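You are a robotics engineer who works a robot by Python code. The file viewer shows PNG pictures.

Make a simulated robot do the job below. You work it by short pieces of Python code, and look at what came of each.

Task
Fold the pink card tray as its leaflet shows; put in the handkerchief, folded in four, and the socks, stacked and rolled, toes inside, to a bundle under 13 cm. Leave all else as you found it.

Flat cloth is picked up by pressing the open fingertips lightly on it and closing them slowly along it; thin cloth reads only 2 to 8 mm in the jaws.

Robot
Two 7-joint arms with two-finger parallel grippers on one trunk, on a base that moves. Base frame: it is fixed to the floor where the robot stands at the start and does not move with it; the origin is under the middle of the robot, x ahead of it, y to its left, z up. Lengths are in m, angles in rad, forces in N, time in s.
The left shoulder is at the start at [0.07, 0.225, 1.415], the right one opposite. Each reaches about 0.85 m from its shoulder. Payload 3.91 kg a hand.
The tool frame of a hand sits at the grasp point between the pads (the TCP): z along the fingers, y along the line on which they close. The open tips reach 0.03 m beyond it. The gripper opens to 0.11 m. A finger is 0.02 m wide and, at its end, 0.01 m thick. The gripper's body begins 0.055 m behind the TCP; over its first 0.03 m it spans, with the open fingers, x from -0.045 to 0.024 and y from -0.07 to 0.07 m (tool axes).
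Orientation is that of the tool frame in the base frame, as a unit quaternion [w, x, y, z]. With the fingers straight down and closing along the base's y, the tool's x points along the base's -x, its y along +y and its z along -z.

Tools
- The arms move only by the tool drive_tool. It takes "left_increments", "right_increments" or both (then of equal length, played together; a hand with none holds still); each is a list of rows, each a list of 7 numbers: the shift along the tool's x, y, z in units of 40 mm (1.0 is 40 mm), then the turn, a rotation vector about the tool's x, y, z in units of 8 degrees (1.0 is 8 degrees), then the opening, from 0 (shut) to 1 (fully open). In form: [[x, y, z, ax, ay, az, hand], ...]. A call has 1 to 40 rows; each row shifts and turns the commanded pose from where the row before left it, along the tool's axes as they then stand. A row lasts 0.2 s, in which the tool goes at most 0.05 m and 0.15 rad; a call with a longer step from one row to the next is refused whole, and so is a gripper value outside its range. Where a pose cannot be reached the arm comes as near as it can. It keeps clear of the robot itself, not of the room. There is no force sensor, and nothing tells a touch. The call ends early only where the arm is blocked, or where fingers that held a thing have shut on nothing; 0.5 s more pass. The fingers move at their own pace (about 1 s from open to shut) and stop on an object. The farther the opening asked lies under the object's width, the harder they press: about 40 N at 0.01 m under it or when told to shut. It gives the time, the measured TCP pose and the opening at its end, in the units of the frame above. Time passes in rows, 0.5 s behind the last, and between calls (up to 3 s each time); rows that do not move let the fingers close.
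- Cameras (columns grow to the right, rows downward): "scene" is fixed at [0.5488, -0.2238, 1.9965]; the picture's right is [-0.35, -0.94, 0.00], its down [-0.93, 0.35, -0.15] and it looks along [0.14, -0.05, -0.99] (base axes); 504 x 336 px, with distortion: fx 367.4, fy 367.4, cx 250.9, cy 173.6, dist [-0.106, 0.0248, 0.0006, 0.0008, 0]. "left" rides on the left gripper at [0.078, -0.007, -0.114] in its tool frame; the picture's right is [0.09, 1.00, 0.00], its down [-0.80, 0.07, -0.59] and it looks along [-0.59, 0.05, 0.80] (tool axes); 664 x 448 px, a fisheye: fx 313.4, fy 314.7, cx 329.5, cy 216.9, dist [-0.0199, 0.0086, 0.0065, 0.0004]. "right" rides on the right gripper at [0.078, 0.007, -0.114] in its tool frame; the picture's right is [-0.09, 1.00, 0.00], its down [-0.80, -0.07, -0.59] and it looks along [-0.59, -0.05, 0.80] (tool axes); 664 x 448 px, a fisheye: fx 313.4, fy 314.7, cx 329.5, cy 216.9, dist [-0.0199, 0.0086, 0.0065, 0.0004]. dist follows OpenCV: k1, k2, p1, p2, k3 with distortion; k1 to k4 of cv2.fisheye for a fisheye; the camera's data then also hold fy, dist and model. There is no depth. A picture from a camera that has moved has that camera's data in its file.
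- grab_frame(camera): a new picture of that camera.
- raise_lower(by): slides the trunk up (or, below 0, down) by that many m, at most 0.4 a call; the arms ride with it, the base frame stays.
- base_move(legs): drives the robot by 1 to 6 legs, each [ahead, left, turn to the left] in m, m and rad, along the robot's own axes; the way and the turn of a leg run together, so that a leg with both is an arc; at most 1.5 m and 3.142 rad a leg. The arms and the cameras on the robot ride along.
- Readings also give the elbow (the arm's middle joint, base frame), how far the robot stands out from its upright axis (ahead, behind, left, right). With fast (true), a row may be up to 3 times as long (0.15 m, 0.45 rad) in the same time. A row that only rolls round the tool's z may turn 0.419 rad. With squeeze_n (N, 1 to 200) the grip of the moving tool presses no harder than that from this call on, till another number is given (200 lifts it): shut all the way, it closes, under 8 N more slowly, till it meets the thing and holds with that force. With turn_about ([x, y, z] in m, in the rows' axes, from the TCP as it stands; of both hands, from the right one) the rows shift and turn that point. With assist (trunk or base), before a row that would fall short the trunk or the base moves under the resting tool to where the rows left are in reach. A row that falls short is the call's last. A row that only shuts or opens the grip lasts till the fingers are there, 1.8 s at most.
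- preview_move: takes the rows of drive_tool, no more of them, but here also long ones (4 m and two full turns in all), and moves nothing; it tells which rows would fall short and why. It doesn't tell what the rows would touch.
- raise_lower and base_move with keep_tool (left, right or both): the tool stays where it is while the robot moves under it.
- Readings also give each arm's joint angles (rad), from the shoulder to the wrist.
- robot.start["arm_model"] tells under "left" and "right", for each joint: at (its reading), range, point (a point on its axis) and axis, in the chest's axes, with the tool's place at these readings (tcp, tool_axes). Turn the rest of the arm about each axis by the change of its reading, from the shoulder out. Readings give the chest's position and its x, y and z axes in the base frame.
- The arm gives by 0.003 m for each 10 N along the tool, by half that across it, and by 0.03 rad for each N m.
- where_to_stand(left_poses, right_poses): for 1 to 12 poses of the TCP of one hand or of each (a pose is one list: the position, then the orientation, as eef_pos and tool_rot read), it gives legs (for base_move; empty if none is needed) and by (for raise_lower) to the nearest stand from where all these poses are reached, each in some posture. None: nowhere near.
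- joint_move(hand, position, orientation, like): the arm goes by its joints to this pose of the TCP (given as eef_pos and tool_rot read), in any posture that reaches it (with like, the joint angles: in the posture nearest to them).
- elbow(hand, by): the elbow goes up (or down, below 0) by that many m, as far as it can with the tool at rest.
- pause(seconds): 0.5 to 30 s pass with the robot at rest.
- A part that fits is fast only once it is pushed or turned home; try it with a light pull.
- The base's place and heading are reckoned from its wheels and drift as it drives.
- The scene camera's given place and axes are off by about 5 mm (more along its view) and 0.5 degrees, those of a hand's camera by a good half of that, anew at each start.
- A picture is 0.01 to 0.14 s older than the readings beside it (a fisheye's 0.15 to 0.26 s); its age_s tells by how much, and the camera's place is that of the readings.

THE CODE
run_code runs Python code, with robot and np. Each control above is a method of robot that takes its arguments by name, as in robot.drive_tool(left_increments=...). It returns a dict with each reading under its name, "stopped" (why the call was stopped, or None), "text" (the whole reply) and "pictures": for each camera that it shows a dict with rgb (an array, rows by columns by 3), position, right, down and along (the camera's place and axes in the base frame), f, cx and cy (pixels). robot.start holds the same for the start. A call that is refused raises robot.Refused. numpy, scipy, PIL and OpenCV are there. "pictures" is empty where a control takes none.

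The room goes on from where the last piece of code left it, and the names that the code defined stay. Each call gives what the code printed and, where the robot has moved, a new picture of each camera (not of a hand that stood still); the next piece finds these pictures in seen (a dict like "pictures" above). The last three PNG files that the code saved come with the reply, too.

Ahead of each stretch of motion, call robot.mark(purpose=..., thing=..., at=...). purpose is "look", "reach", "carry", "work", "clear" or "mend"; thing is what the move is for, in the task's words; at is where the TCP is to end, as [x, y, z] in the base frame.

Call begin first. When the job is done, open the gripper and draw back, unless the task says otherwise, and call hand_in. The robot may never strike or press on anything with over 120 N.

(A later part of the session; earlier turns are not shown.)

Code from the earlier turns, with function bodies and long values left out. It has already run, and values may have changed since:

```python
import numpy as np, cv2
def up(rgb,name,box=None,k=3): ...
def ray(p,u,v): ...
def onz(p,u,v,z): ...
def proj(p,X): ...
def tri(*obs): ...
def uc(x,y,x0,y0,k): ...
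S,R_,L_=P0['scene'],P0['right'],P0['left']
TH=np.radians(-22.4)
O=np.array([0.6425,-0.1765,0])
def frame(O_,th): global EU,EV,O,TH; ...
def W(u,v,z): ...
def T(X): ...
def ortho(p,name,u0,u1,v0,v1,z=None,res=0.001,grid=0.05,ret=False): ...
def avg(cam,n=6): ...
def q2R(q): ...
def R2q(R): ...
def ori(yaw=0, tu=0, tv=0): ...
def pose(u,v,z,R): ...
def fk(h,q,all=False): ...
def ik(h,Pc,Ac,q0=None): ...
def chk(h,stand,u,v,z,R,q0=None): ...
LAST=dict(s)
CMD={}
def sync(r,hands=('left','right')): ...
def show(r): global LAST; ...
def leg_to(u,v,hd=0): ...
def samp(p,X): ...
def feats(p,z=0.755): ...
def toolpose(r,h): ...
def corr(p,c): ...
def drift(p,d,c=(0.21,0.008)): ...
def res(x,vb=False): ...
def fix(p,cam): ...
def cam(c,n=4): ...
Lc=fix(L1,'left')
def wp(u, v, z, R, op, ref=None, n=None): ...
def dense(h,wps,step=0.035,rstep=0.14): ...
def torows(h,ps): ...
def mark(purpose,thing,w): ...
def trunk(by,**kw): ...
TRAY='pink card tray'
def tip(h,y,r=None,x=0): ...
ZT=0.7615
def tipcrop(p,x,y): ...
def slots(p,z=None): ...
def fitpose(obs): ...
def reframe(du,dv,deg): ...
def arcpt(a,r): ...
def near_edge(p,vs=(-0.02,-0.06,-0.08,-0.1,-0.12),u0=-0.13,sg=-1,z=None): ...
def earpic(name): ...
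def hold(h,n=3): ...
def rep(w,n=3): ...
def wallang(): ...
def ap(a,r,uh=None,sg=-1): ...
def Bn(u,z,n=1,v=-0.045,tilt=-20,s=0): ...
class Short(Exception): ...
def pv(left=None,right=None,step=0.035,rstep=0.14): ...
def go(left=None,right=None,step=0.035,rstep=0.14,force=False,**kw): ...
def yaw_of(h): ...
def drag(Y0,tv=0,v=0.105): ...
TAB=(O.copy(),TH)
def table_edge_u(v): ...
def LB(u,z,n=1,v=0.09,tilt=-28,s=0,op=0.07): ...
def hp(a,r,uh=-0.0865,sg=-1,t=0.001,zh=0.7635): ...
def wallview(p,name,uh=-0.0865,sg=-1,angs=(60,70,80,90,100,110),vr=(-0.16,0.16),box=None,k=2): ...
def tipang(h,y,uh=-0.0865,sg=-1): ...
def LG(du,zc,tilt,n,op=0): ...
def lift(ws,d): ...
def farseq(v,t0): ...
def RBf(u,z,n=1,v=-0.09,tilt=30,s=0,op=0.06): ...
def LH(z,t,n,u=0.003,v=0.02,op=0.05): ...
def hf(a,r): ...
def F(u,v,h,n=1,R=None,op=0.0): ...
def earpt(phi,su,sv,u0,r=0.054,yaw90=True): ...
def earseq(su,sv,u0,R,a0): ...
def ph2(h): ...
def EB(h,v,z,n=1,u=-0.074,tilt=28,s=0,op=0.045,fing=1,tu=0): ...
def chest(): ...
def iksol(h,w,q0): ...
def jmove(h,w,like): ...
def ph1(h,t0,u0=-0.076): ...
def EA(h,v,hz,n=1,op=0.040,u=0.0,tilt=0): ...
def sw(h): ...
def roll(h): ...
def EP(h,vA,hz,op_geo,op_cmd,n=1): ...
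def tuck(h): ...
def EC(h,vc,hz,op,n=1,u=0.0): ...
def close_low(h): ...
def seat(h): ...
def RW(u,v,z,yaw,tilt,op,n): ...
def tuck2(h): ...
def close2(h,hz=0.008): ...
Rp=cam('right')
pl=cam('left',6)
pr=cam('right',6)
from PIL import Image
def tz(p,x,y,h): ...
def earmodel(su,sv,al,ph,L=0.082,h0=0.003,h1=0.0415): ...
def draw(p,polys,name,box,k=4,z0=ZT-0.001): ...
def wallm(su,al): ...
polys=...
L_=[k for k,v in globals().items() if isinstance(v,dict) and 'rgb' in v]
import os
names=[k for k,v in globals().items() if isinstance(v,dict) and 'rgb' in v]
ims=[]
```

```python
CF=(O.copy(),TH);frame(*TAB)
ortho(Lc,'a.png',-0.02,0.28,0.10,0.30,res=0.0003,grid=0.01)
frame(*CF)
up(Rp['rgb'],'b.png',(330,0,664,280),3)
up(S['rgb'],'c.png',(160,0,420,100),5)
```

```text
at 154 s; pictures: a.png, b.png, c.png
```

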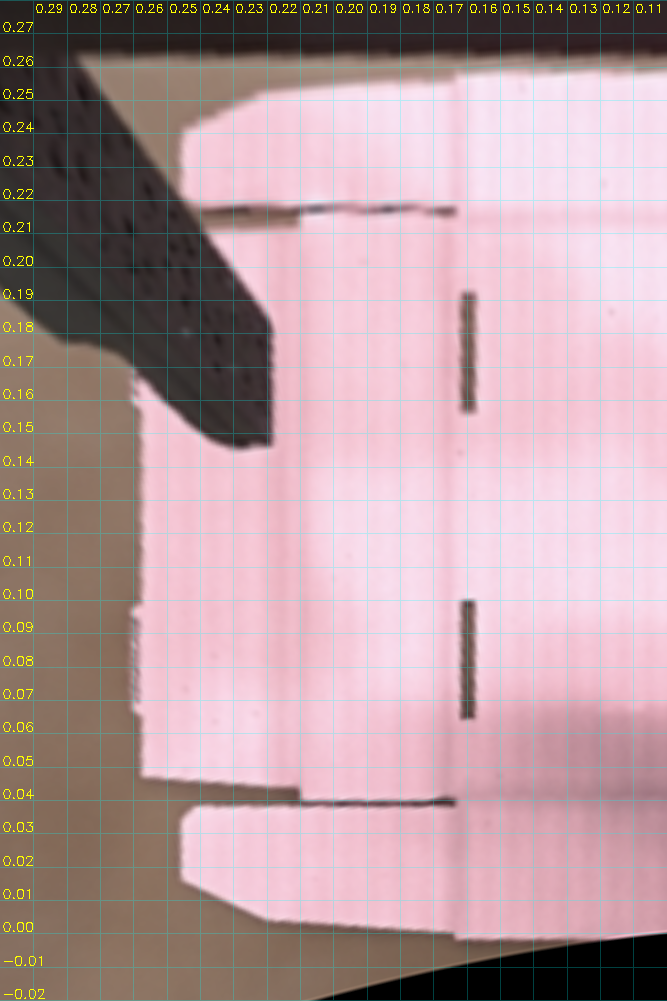

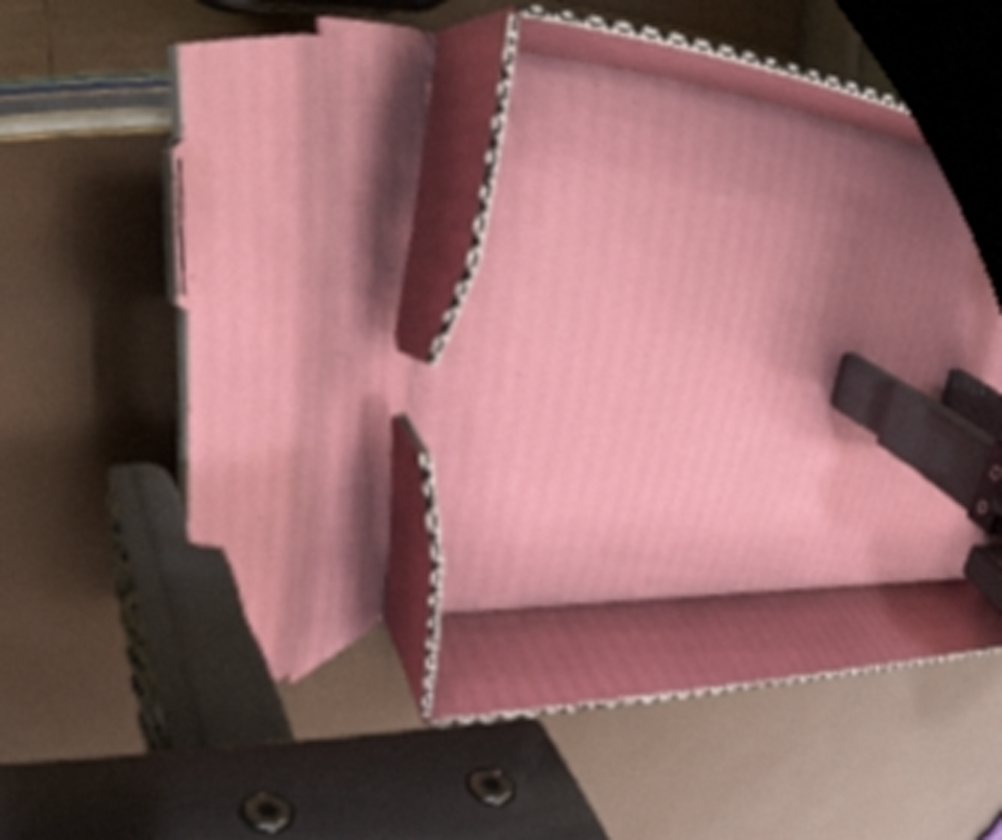

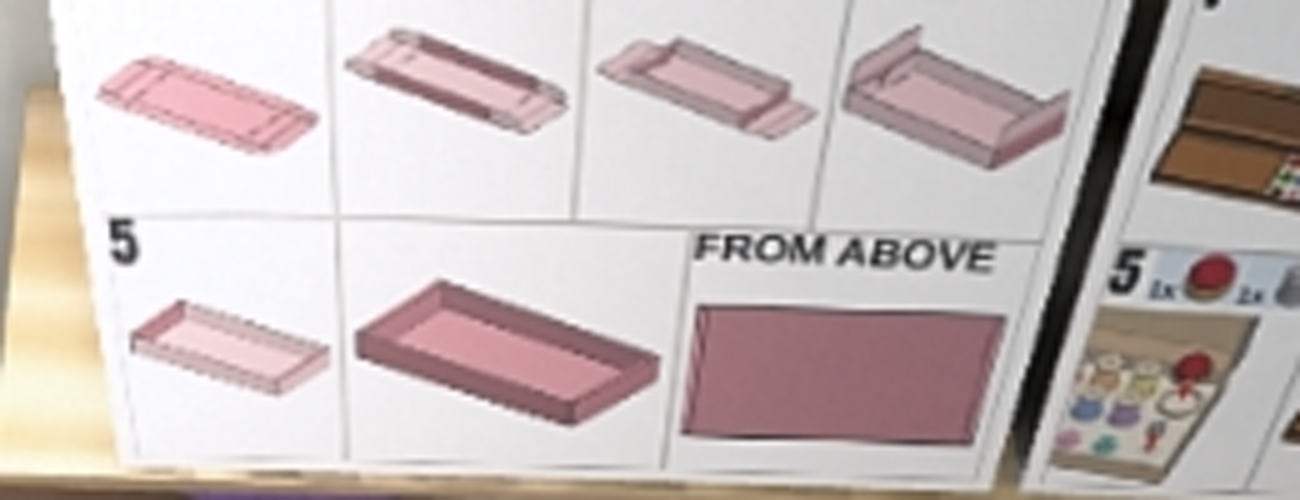

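```python
print(LAST['text'])
show(LAST)
```

```text
t: 153.7
left_eef_pos: [0.5771, -0.0943, 0.795]
left_tool_rot: [0.001, 0.193, 0.981, 0.0]
left_opening: 0.0598
left_joint angles: [0.752, 0.346, -1.429, 1.36, -1.18, -0.698, 2.375]
left_elbow: [0.572, 0.191, 1.139]
right_eef_pos: [0.5015, -0.2793, 0.8409]
right_tool_rot: [0.004, 0.19, 0.982, 0.009]
right_opening: 0.0377
right_joint angles: [0.693, 0.702, -1.258, 1.665, -1.269, -0.648, 2.318]
right_elbow: [0.27, -0.455, 1.166]
right joints allow a turn about the tool's z of: [0.873, -5.76]
trunk travel left (down, up): [-0.845, 0.095]
robot x, y, heading: [0.2109, 0.0076, -0.379]
stands out: [0.48, 0.26, 0.38, 0.48]
chest position: [0.2111, 0.0027, 1.3479]
chest axes: [[0.9283, -0.3718, -0.0029], [0.3718, 0.9283, 0.0006], [0.0025, -0.0017, 1.0]]
stopped in row 18 (right hand): the arm was blocked; the commanded pose is now the measured one
t 153.7 stopped stopped in row 18 (right hand): the arm was blocked; the commanded pose is now the measured one chest z 1.3479 base [0.2109, 0.0076, -0.379]
  left uvz [-0.0011  0.0462  0.795 ] err mm [ 6.4 -1.3 12.5] rot err [ 0.02 -0.11 -0.01] open 0.0598 q [ 0.75  0.35 -1.43  1.36 -1.18 -0.7   2.38]
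  right uvz [-0.0022 -0.1537  0.8409] err mm [0. 0. 0.] rot err [0. 0. 0.] open 0.0377 q [ 0.69  0.7  -1.26  1.66 -1.27 -0.65  2.32]
at 154 s; pictures: none, as the robot has not moved
```

```python
wl=hold('left',2);wl['p']=wl['p']+[0,0,-0.003]
w=[EA('right',0.1455,0.049,2,op=0.0377)]
mark('mend',TRAY,w[-1])
r=go(left=[wl],right=w+[rep(w[-1],2)])
pl=cam('left',4);pr=cam('right',4)
up(pl['rgb'],'a.png',(0,20,200,320),3)
ortho(pr,'b.png',-0.12,0.12,-0.22,-0.02,z=ZT+0.044,res=0.0004,grid=0.02)
print(slots(pl))
```

```text
t 154.6 stopped None chest z 1.3491 base [0.2105, 0.0076, -0.381]
  left uvz [-0.0014  0.0462  0.7948] err mm [ 6.2 -1.2 15.3] rot err [-0.05 -0.36 -0.13] open 0.0598 q [ 0.75  0.35 -1.43  1.36 -1.17 -0.7   2.37]
  right uvz [-0.0021 -0.1626  0.8429] err mm [-2.1  1.8  0.4] rot err [0.22 0.04 0.02] open 0.0369 q [ 0.7   0.71 -1.26  1.66 -1.28 -0.65  2.31]
[(-0.0461, 0.1572, np.float64(-0.04625000000000003), np.float64(0.1571514508138712))]
at 155 s; pictures: scene, right, a.png, b.png
```

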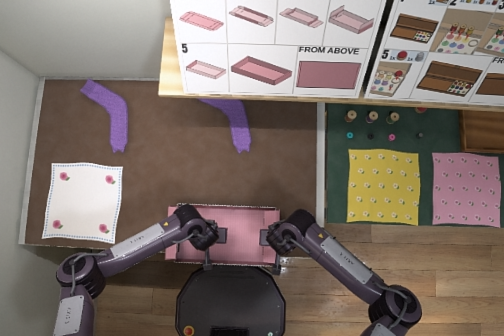

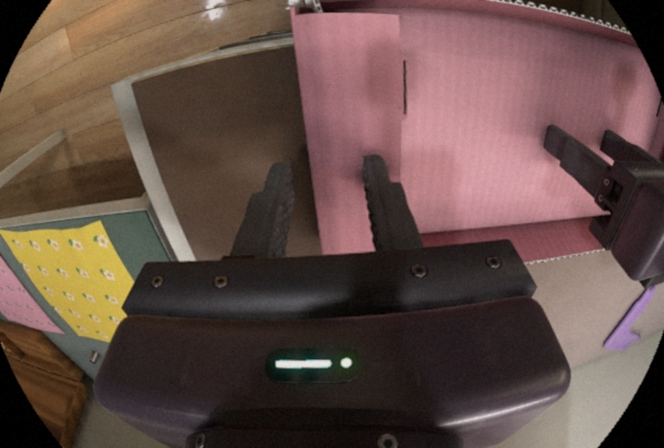

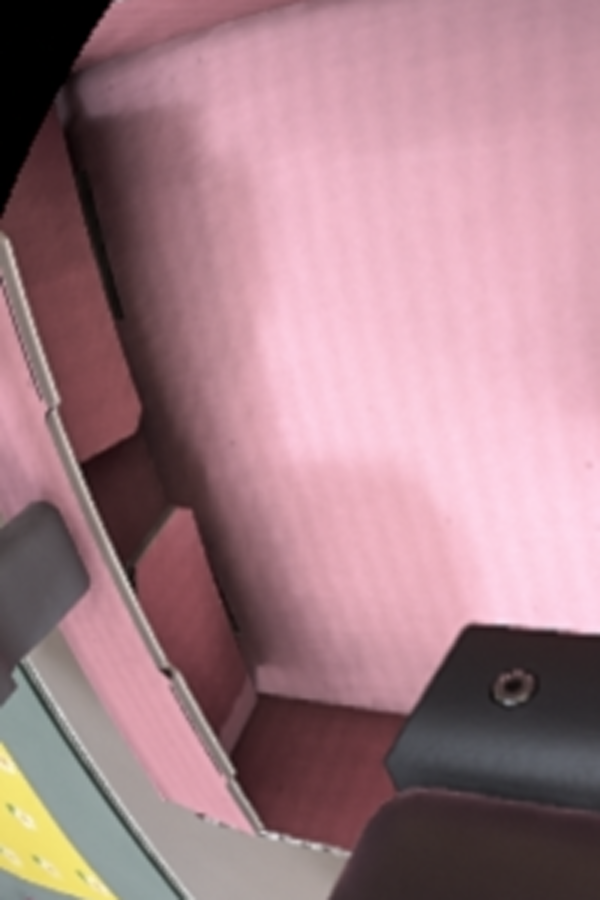

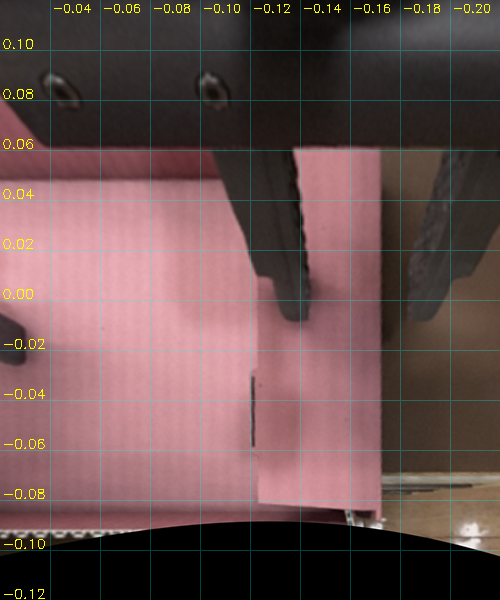

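```python
g=CMD['right'][2];sync(LAST,['right']);CMD['right'][2]=g
w=[EA('right',v,hh,1,op=0.0377) for v,hh in[(0.1435,0.041),(0.141,0.034),(0.1365,0.026),(0.1315,0.017),(0.129,0.008)]]
mark('work',TRAY,w[-1])
r=go(right=w+[rep(w[-1],2)])
pl=cam('left',4);pr=cam('right',4)
up(pl['rgb'],'a.png',(0,20,200,320),3)
up(pr['rgb'],'b.png',(200,0,500,280),3)
print(slots(pl))
```

```text
STOPPED t: 156.1
left_eef_pos: [0.5798, -0.0957, 0.795]
left_tool_rot: [0.004, 0.193, 0.981, -0.002]
left_opening: 0.0598
left_joint angles: [0.754, 0.347, -1.429, 1.361, -1.173, -0.703, 2.372]
left_elbow: [0.572, 0.191, 1.139]
right_eef_pos: [0.5067, -0.2808, 0.8304]
right_tool_rot: [-0.004, 0.182, 0.983, 0.006]
right_opening: 0.0385
right_joint angles: [0.688, 0.67, -1.253, 1.606, -1.264, -0.649, 2.272]
right_elbow: [0.275, -0.449, 1.161]
right joints allow a turn about the tool's z of: [1.047, -5.76]
trunk travel left (down, up): [-0.845, 0.095]
robot x, y, heading: [0.2107, 0.0075, -0.379]
stands out: [0.48, 0.26, 0.38, 0.47]
chest position: [0.212, 0.002, 1.3479]
chest axes: [[0.9284, -0.3717, -0.0039], [0.3717, 0.9284, 0.0008], [0.0033, -0.0022, 1.0]]
stopped in row 5 (right hand): the arm was blocked; the commanded pose is now the measured one
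t 156.1 stopped stopped in row 5 (right hand): the arm was blocked; the commanded pose is now the measured one chest z 1.3479 base [0.2107, 0.0075, -0.379]
  left uvz [0.0019 0.0459 0.795 ] err mm [ 9.4 -1.5 15.5] rot err [-0.14 -0.49 -0.01] open 0.0598 q [ 0.75  0.35 -1.43  1.36 -1.17 -0.7   2.37]
  right uvz [ 0.0032 -0.1531  0.8304] err mm [ 3.2 -5.3 28.9] rot err [0.59 0.58 0.94] open 0.0385 q [ 0.69  0.67 -1.25  1.61 -1.26 -0.65  2.27]
t: 156.1
left_eef_pos: [0.5798, -0.0957, 0.795]
left_tool_rot: [0.004, 0.193, 0.981, -0.002]
left_opening: 0.0598
left_joint angles: [0.754, 0.347, -1.429, 1.361, -1.173, -0.703, 2.372]
left_elbow: [0.572, 0.191, 1.139]
right_eef_pos: [0.5067, -0.2808, 0.8304]
right_tool_rot: [-0.004, 0.182, 0.983, 0.006]
right_opening: 0.0385
right_joint angles: [0.688, 0.67, -1.253, 1.606, -1.264, -0.649, 2.272]
right_elbow: [0.275, -0.449, 1.161]
right joints allow a turn about the tool's z of: [1.047, -5.76]
trunk travel left (down, up): [-0.845, 0.095]
robot x, y, heading: [0.2107, 0.0075, -0.379]
stands out: [0.48, 0.26, 0.38, 0.47]
chest position: [0.212, 0.002, 1.3479]
chest axes: [[0.9284, -0.3717, -0.0039], [0.3717, 0.9284, 0.0008], [0.0033, -0.0022, 1.0]]
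stopped in row 5 (right hand): the arm was blocked; the commanded pose is now the measured one
Traceback (most recent call last):
  File "code90", line 4, in <module>
    r=go(right=w+[rep(w[-1],2)])
  File "code33", line 16, in go
    print(r['text']);sync(r,[h for h,w in(('left',left),('right',right)) if w]);raise Short('fell short')
                                                                                ^^^^^^^^^^^^^^^^^^^^^^^^^
Short: fell short
at 156 s; pictures: scene, right
```

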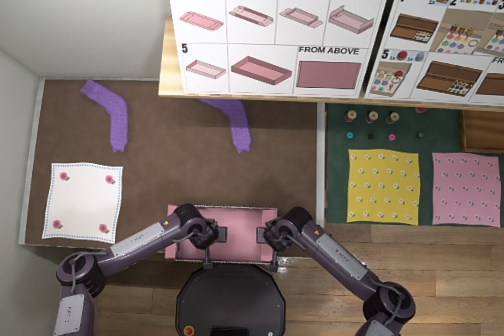

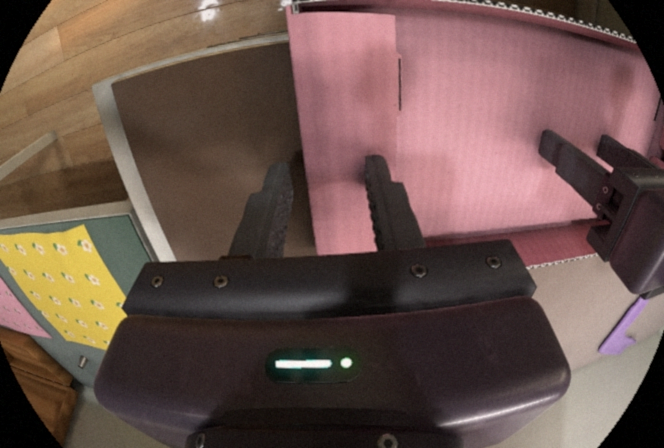

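```python
pl=cam('left',6);pr=cam('right',6);ps2=cam('scene',8)
up(pl['rgb'],'a.png',(0,20,200,320),4)
up(pr['rgb'],'b.png',(200,0,500,280),3)
ortho(ps2,'c.png',-0.13,0.13,-0.22,0.22,z=ZT+0.042,res=0.0004,grid=0.02)
print(slots(pl))
```

```text
[]
at 156 s; pictures: a.png, b.png, c.png
```

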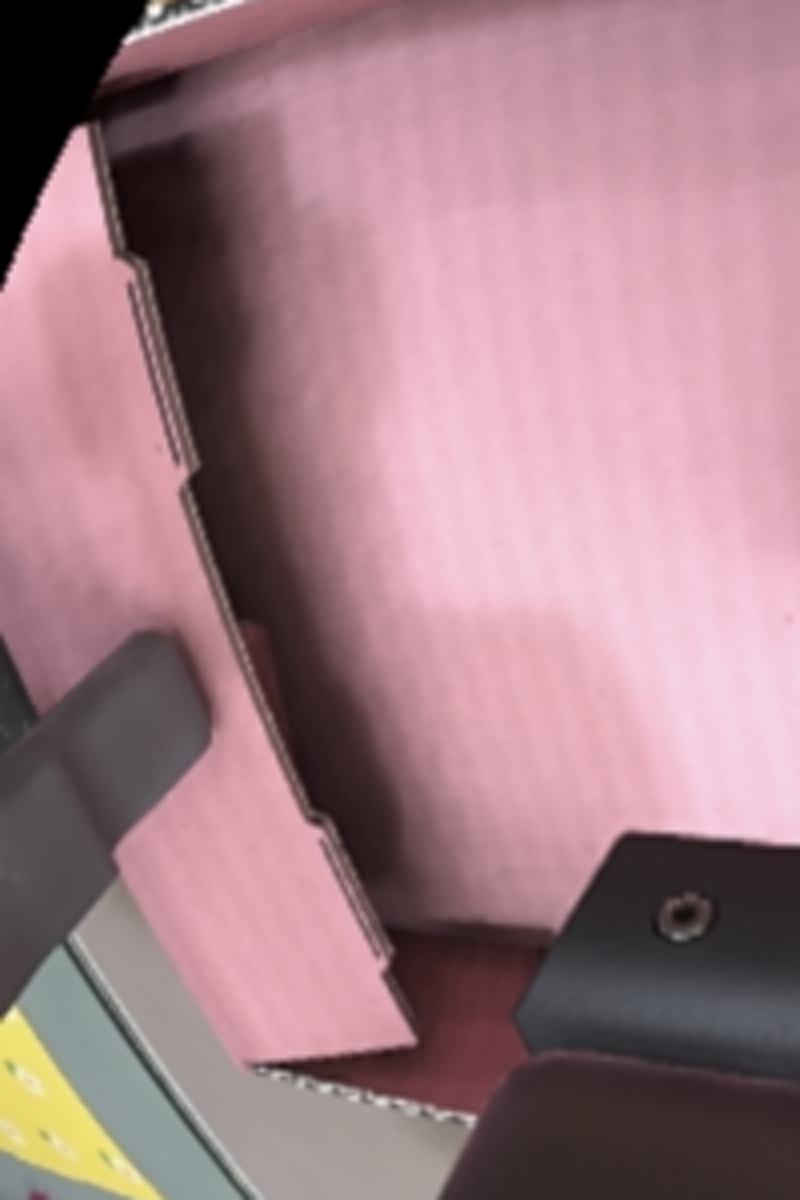

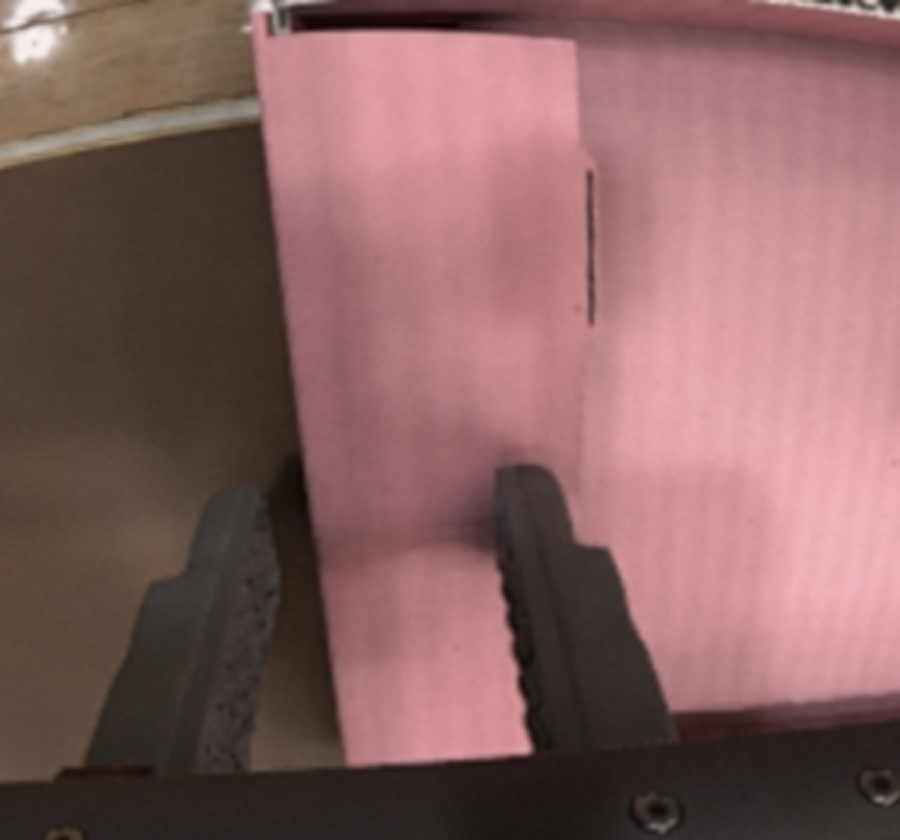

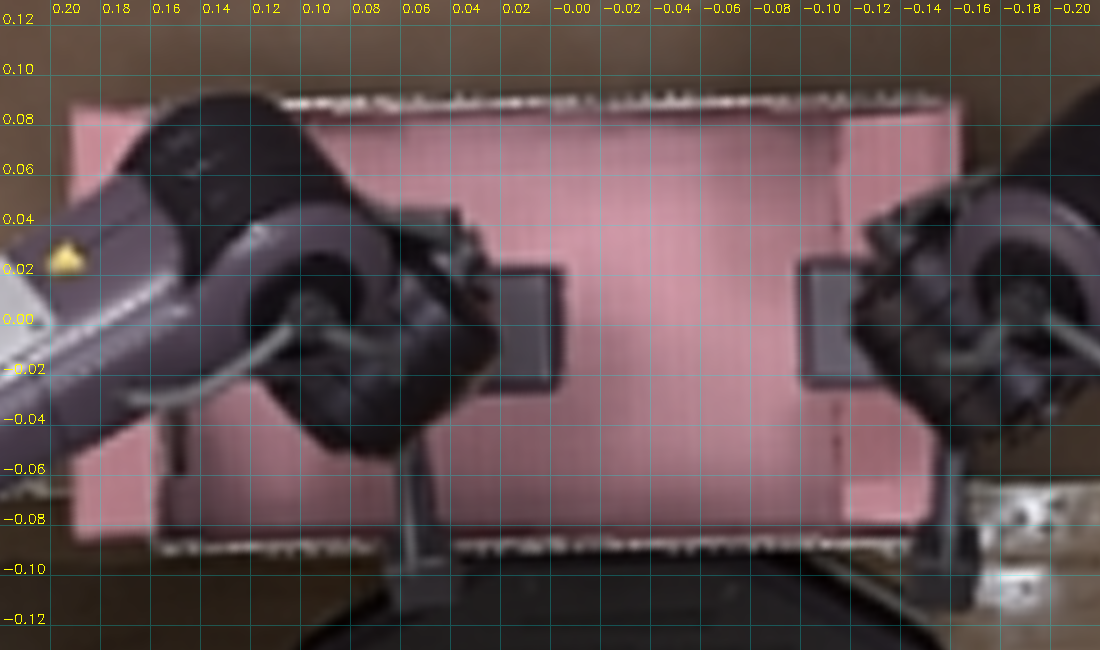

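```python
ortho(pl,'a.png',-0.13,0.13,-0.22,0.22,res=0.0004,grid=0.02)
reframe(0.003,0,0)
print(slots(pl))
from scipy.optimize import least_squares
def earP(su,sv,al,ph,s,hh):
    a=np.radians(al);f=np.radians(ph)
    w=np.array([su*np.cos(a),0,np.sin(a)]);n=np.array([-su*np.sin(a),0,np.cos(a)])
    d=np.array([0,sv,0])*np.cos(f)+n*np.sin(f);return np.array([su*0.0865,sv*0.1605,0])+w*hh+d*s
def px(p,P): return proj(p,W(P[0],P[1],ZT-0.001+P[2]))[0]
for nm,su,xy in[('far 1st',1,(338/4,718/4+20)),('near 1st',-1,(260/4,495/4+20)),('far step1',1,(188/3,510/3+20)),('near step1',-1,(141/3,422/3+20)),('far now',1,(262/4,625/4+20))]:
    f=lambda x:px(pl,earP(su,-1,x[0],x[1],0.0805,0.004))-xy
    s=least_squares(f,[83,100]);print(nm,np.round(s.x,1))
    for al in(81,86,90):
        s=least_squares(lambda x:px(pl,earP(su,-1,al,x[0],0.0805,0.004))-xy,[100]);print('   ',al,np.round(s.x,1),np.round(s.fun,1))
```

```text
[]
far 1st [ 78.9 123.5]
    81 [123.4] [ 1.6 -2.8]
    86 [123.4] [ 5.6 -9. ]
    90 [123.3] [  8.9 -13.4]
near 1st [99.4 99.9]
    81 [120.7] [-0.7 -0.6]
    86 [116.3] [1.2 1.3]
    90 [111.9] [1.7 2.2]
far step1 [ 78.6 110. ]
    81 [109.5] [ 1.4 -3.7]
    86 [108.] [  4.2 -11.2]
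    90 [106.2] [  6.  -16.7]
near step1 [ 81.3 102.9]
    81 [103.2] [-1.2 -2.5]
    86 [97.2] [-1.  -3.7]
    90 [92.7] [-0.8 -6. ]
far now [ 87.3 106. ]
    81 [108.2] [-3.3  9.3]
    86 [106.5] [-0.6  1.8]
    90 [104.8] [ 1.2 -3.6]
at 156 s; pictures: a.png
```

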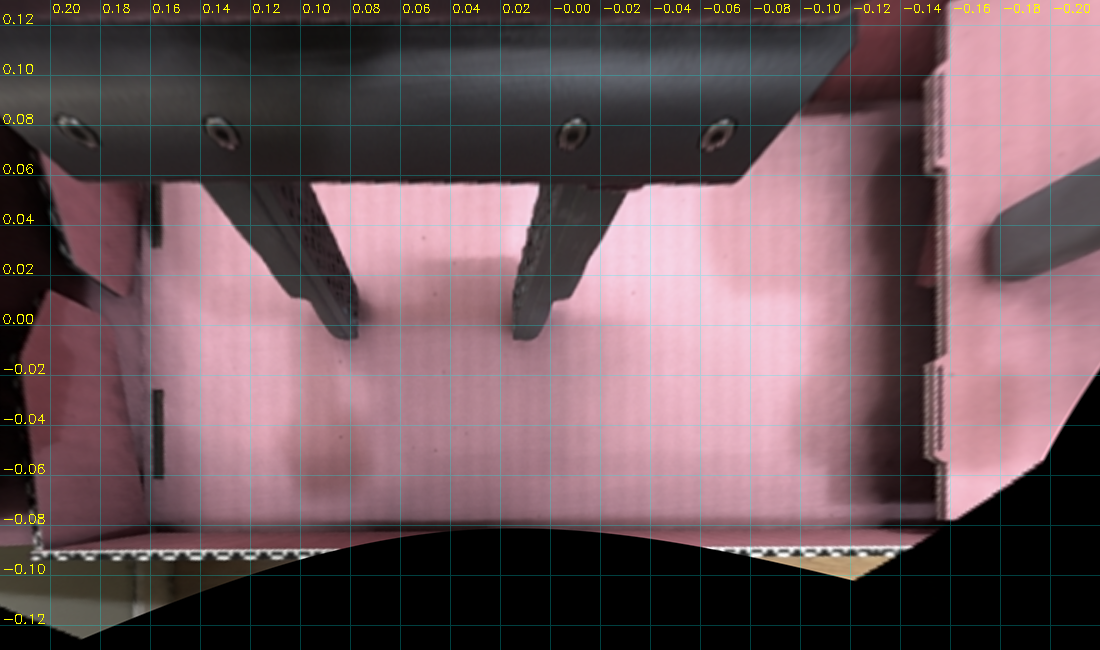

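```python
CMD['right'][2]=0.0377/0.11
w=[EA('right',v,hh,1,op=0.0377) for v,hh in[(0.139,0.044),(0.148,0.052),(0.157,0.062)]]
mark('mend',TRAY,w[-1])
r=go(right=w+[rep(w[-1],3)])
pl=cam('left',6);pr=cam('right',4)
up(pl['rgb'],'a.png',(0,20,200,320),4)
up(pr['rgb'],'b.png',(200,0,500,280),3)
print(slots(pl))
```

```text
t 157.6 stopped None chest z 1.349 base [0.2105, 0.0075, -0.381]
  left uvz [-0.0014  0.0458  0.7951] err mm [ 9.1 -1.7 15.6] rot err [-0.03 -1.06 -0.01] open 0.0598 q [ 0.75  0.35 -1.43  1.36 -1.16 -0.71  2.37]
  right uvz [-0.0018 -0.1766  0.8552] err mm [-1.8 -0.8 -0.3] rot err [-0.07 -0.25 -0.57] open 0.0387 q [ 0.69  0.75 -1.22  1.7  -1.32 -0.64  2.33]
[]
at 158 s; pictures: scene, right, a.png, b.png
```

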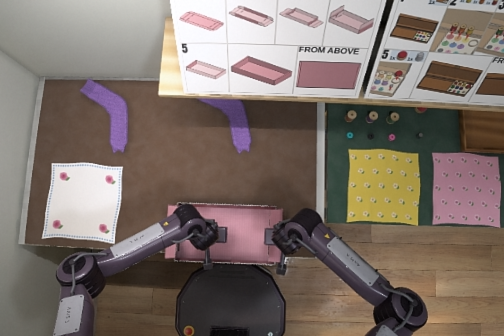

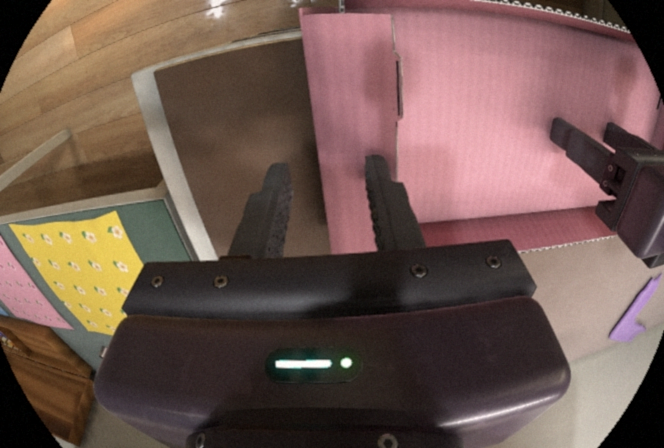

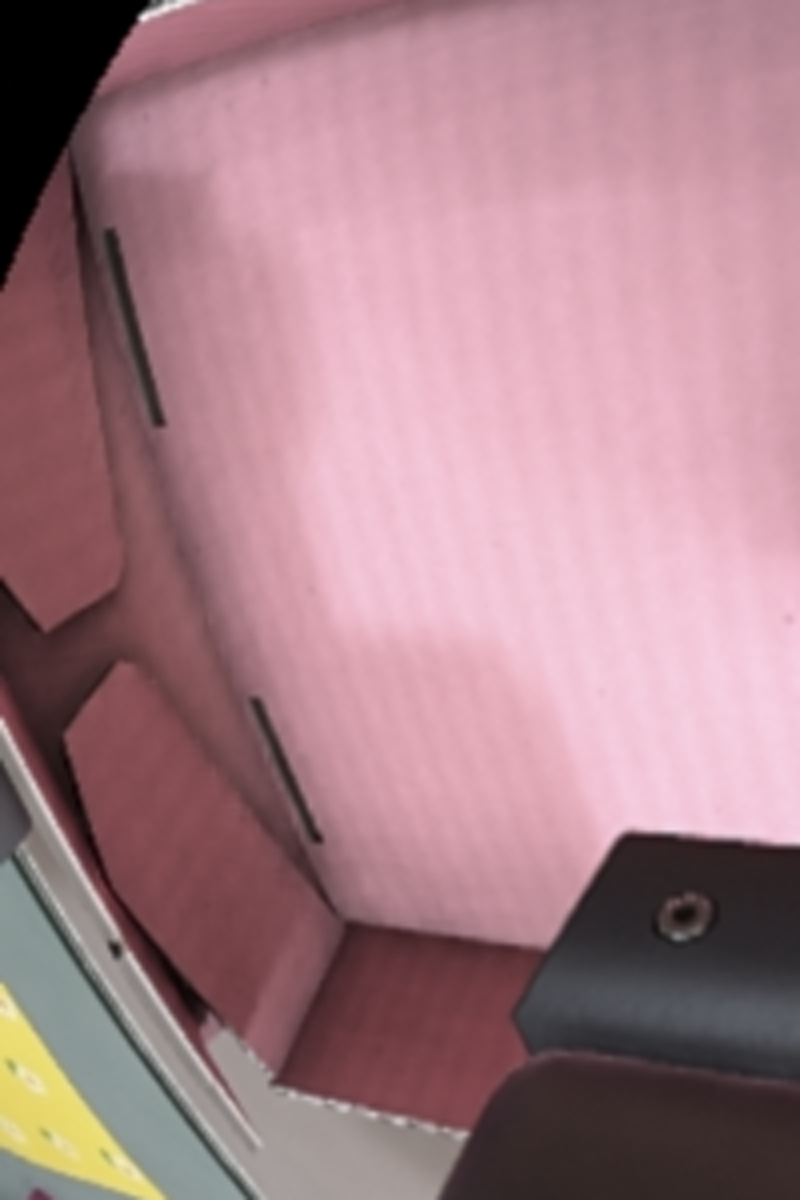

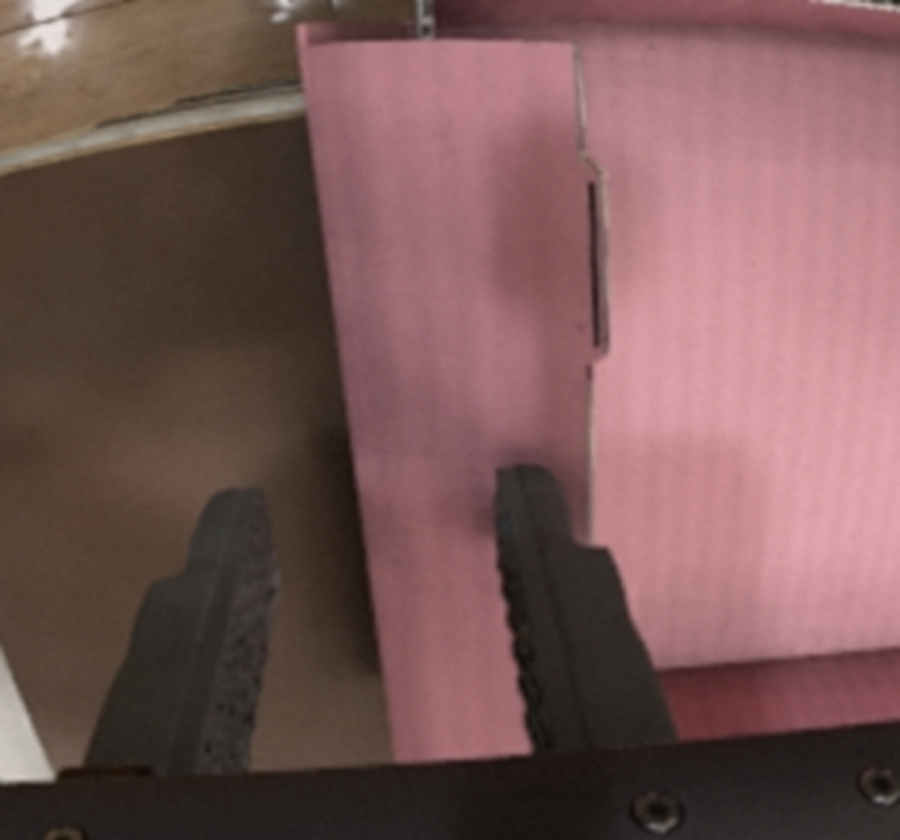

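```python
ortho(pl,'a.png',-0.11,0.11,-0.22,0.22,res=0.0004,grid=0.02)
ortho(pr,'b.png',-0.11,0.11,-0.22,-0.02,z=ZT+0.042,res=0.0003,grid=0.01)
for nm,su,xy in[('far',1,(133/4,660/4+20)),('near',-1,(122/4,592/4+20))]:
    for al in(79,81,83):
        s=least_squares(lambda x:px(pl,earP(su,-1,al,x[0],0.0805,0.004))-xy,[90]);print(nm,al,np.round(s.x,1),np.round(s.fun,1))
print([tz(pl,x/4,y/4+20,0.001) for x,y in[(111,230),(161,426),(254,698),(318,842)]])
```

```text
far 79 [86.9] [-0.1 -1.2]
far 81 [84.4] [-0.5 -3.8]
far 83 [81.2] [-1.5 -6. ]
near 79 [91.6] [-0.4 -4.9]
near 81 [89.3] [-0.1 -6. ]
near 83 [87.2] [ 0.3 -7.4]
[array([-0.0621, -0.1566]), array([-0.0266, -0.1568]), array([ 0.0298, -0.1574]), array([ 0.0653, -0.157 ])]
at 158 s; pictures: a.png, b.png
```

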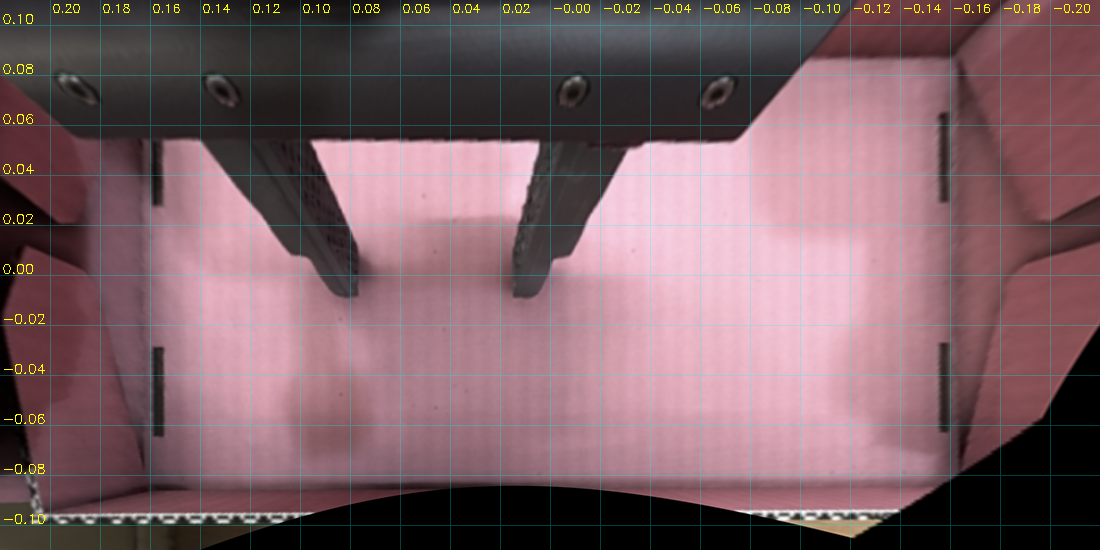

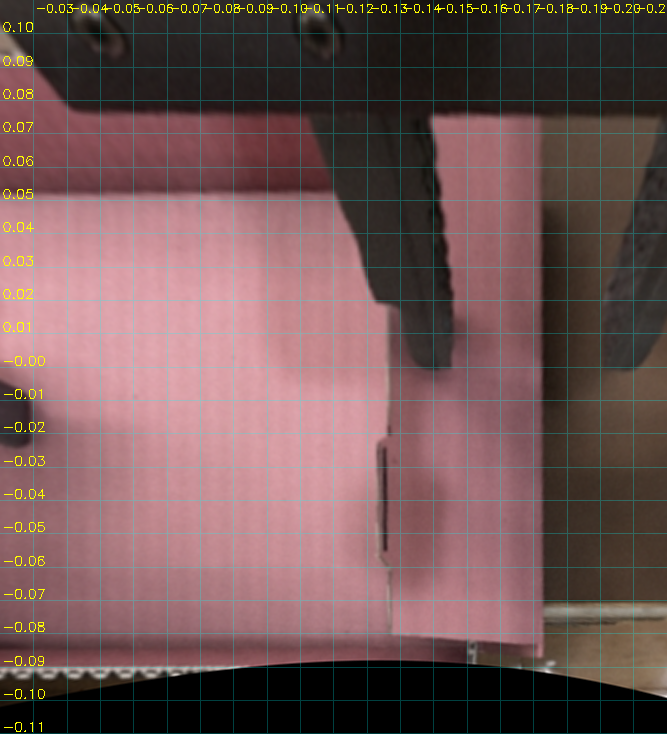

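```python
reframe(0.0005,0,0.3)
g=CMD['right'][2];sync(LAST,['right']);CMD['right'][2]=g
w=[EA('right',v,hh,1,op=0.0377) for v,hh in[(0.1450,0.0645),(0.1410,0.057),(0.1395,0.049),(0.1395,0.0415),(0.141,0.0345),(0.1435,0.028)]]
mark('work',TRAY,w[-1])
r=go(right=w+[rep(w[-1],2)])
pl=cam('left',6);pr=cam('right',4)
up(pl['rgb'],'a.png',(0,20,200,320),4)
up(pr['rgb'],'b.png',(200,0,500,280),3)
print(tip('right',1))
```

```text
t 159.5 stopped None chest z 1.3493 base [0.2105, 0.0076, -0.381]
  left uvz [-0.0018  0.0459  0.795 ] err mm [ 9.  -1.6 15.5] rot err [-0.04 -1.06 -0.01] open 0.0598 q [ 0.75  0.35 -1.44  1.36 -1.16 -0.71  2.37]
  right uvz [-0.0004 -0.16    0.8232] err mm [-0.4  2.3  1.7] rot err [ 0.63 -0.23  0.41] open 0.0393 q [ 0.72  0.69 -1.33  1.6  -1.19 -0.62  2.26]
[-0.0005 -0.1401  0.7934]
at 159 s; pictures: scene, right, a.png, b.png
```

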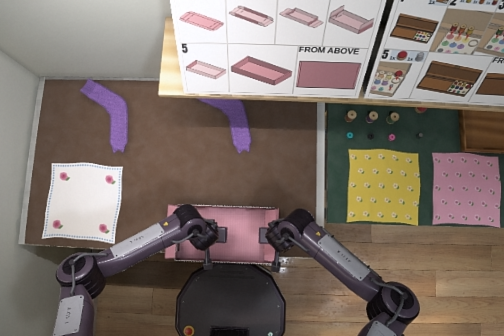

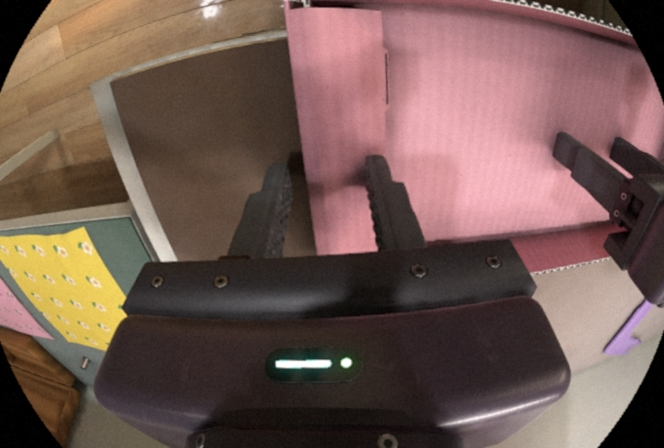

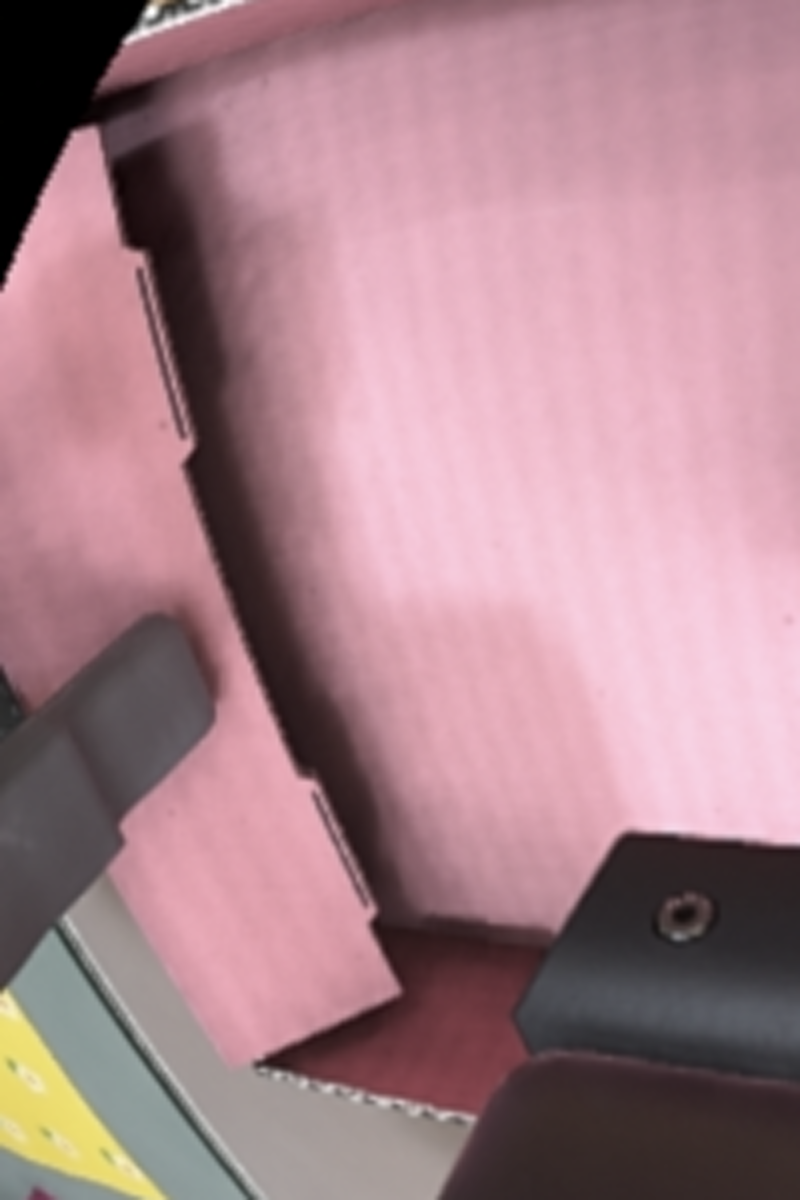

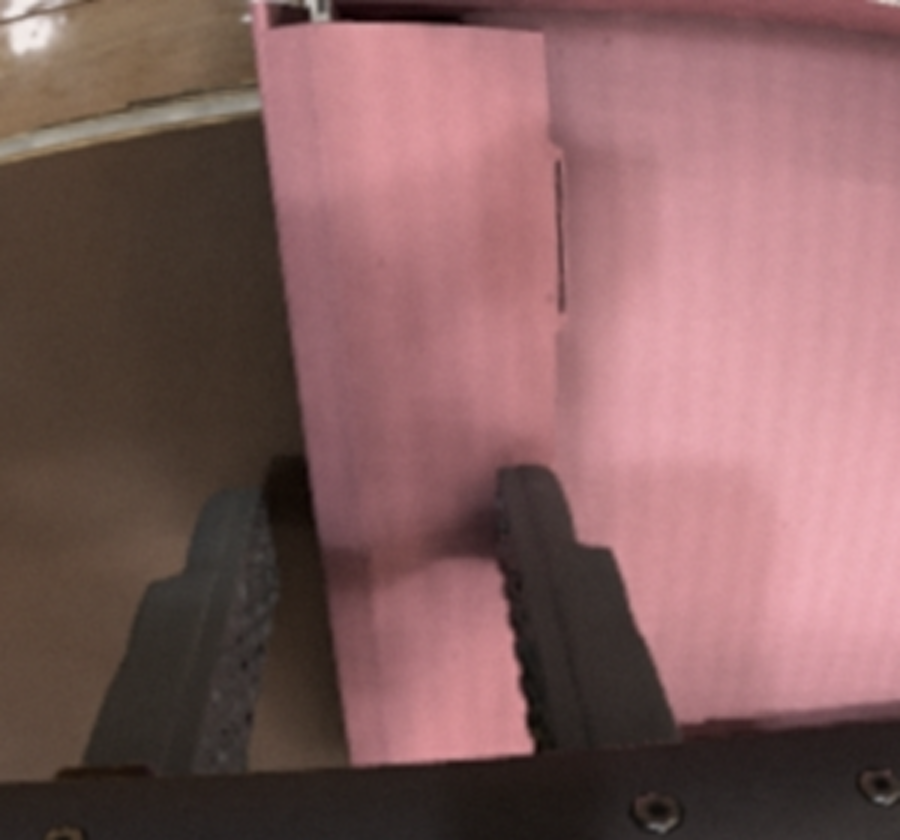

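```python
w=[EA('right',v,hh,1,op=0.0377) for v,hh in[(0.139,0.0215),(0.1355,0.015)]]
mark('work',TRAY,w[-1])
r=go(right=w+[rep(w[-1],1)])
pl=cam('left',6)
up(pl['rgb'],'a.png',(0,20,200,320),4)
print(tip('right',1))
```

```text
t 160.4 stopped None chest z 1.3494 base [0.2105, 0.0075, -0.381]
  left uvz [-0.0018  0.0459  0.795 ] err mm [ 9.  -1.6 15.5] rot err [-0.04 -1.06 -0.01] open 0.0598 q [ 0.75  0.35 -1.44  1.36 -1.16 -0.71  2.37]
  right uvz [-0.0001 -0.1538  0.8083] err mm [-0.1  0.6 -0.2] rot err [ 0.16 -0.2   0.19] open 0.039 q [ 0.71  0.65 -1.35  1.54 -1.16 -0.64  2.23]
[-0.0001 -0.1342  0.7784]
at 160 s; pictures: scene, right, a.png
```

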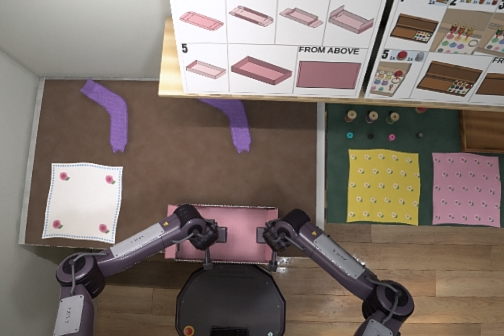

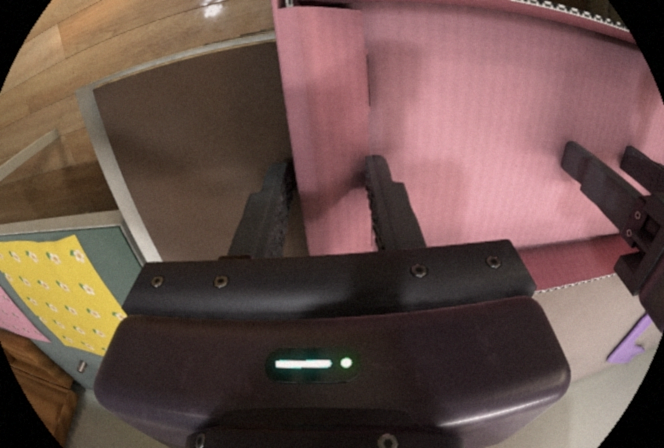

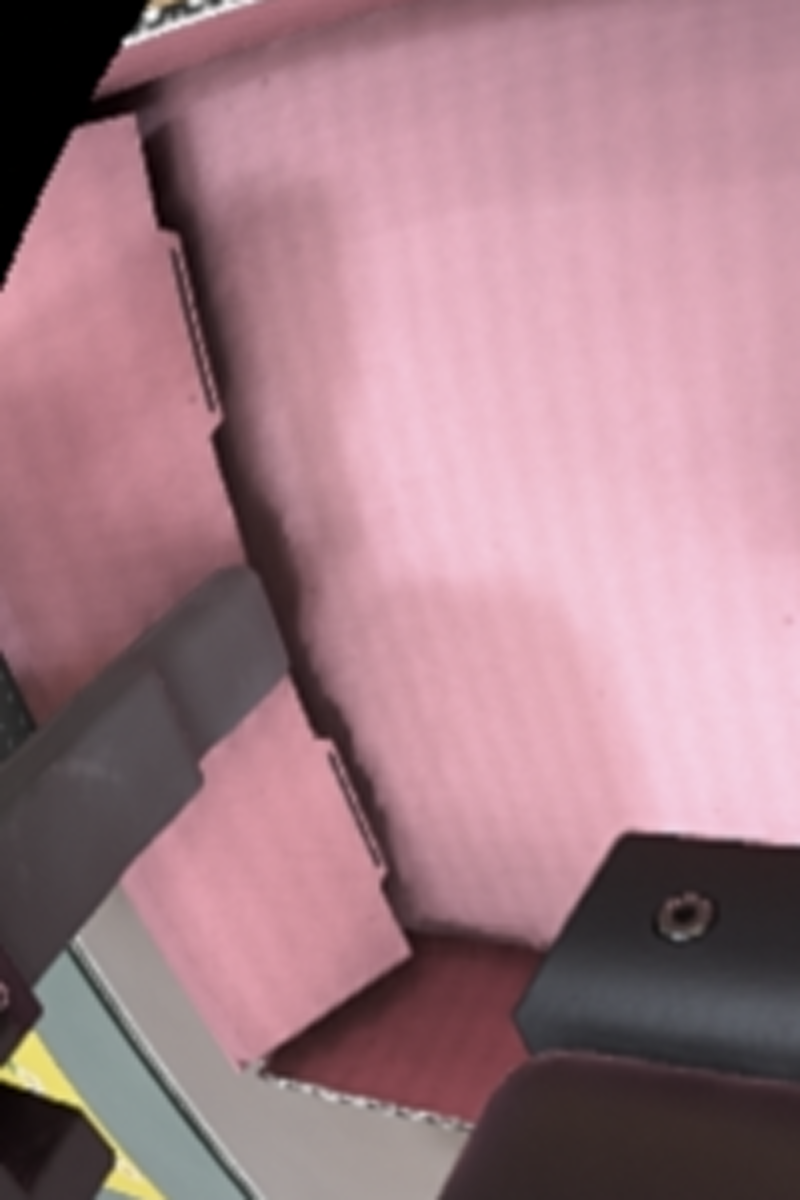

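```python
h='right'
w=[EC(h,0.153,0.008,0.034),EC(h,0.154,0.005,0.029),EC(h,0.1555,0.004,0.024),EC(h,0.157,0.004,0.018),EC(h,0.1585,0.004,0.012),EC(h,0.1598,0.0045,0.006),EC(h,0.1607,0.005,0),EC(h,0.1607,0.0075,0,3)]
mark('work',TRAY,w[-1])
r=go(right=w+[rep(w[-1],2)])
pl=cam('left',6);pr=cam('right',4)
up(pl['rgb'],'a.png',(0,20,200,320),4)
up(pr['rgb'],'b.png',(200,0,500,280),3)
print(tip('right',1))
```

```text
t 162.9 stopped None chest z 1.3494 base [0.2105, 0.0075, -0.381]
  left uvz [-0.0024  0.0463  0.7955] err mm [ 8.4 -1.2 16. ] rot err [-0.21 -0.74 -0.13] open 0.0598 q [ 0.75  0.35 -1.43  1.36 -1.16 -0.7   2.37]
  right uvz [-0.0007 -0.1609  0.7992] err mm [-0.7 -0.2 -1.8] rot err [-0.2  -0.16 -0.06] open 0.0086 q [ 0.7   0.66 -1.35  1.52 -1.13 -0.64  2.2 ]
[-0.0007 -0.1567  0.7692]
at 163 s; pictures: scene, right, a.png, b.png
```

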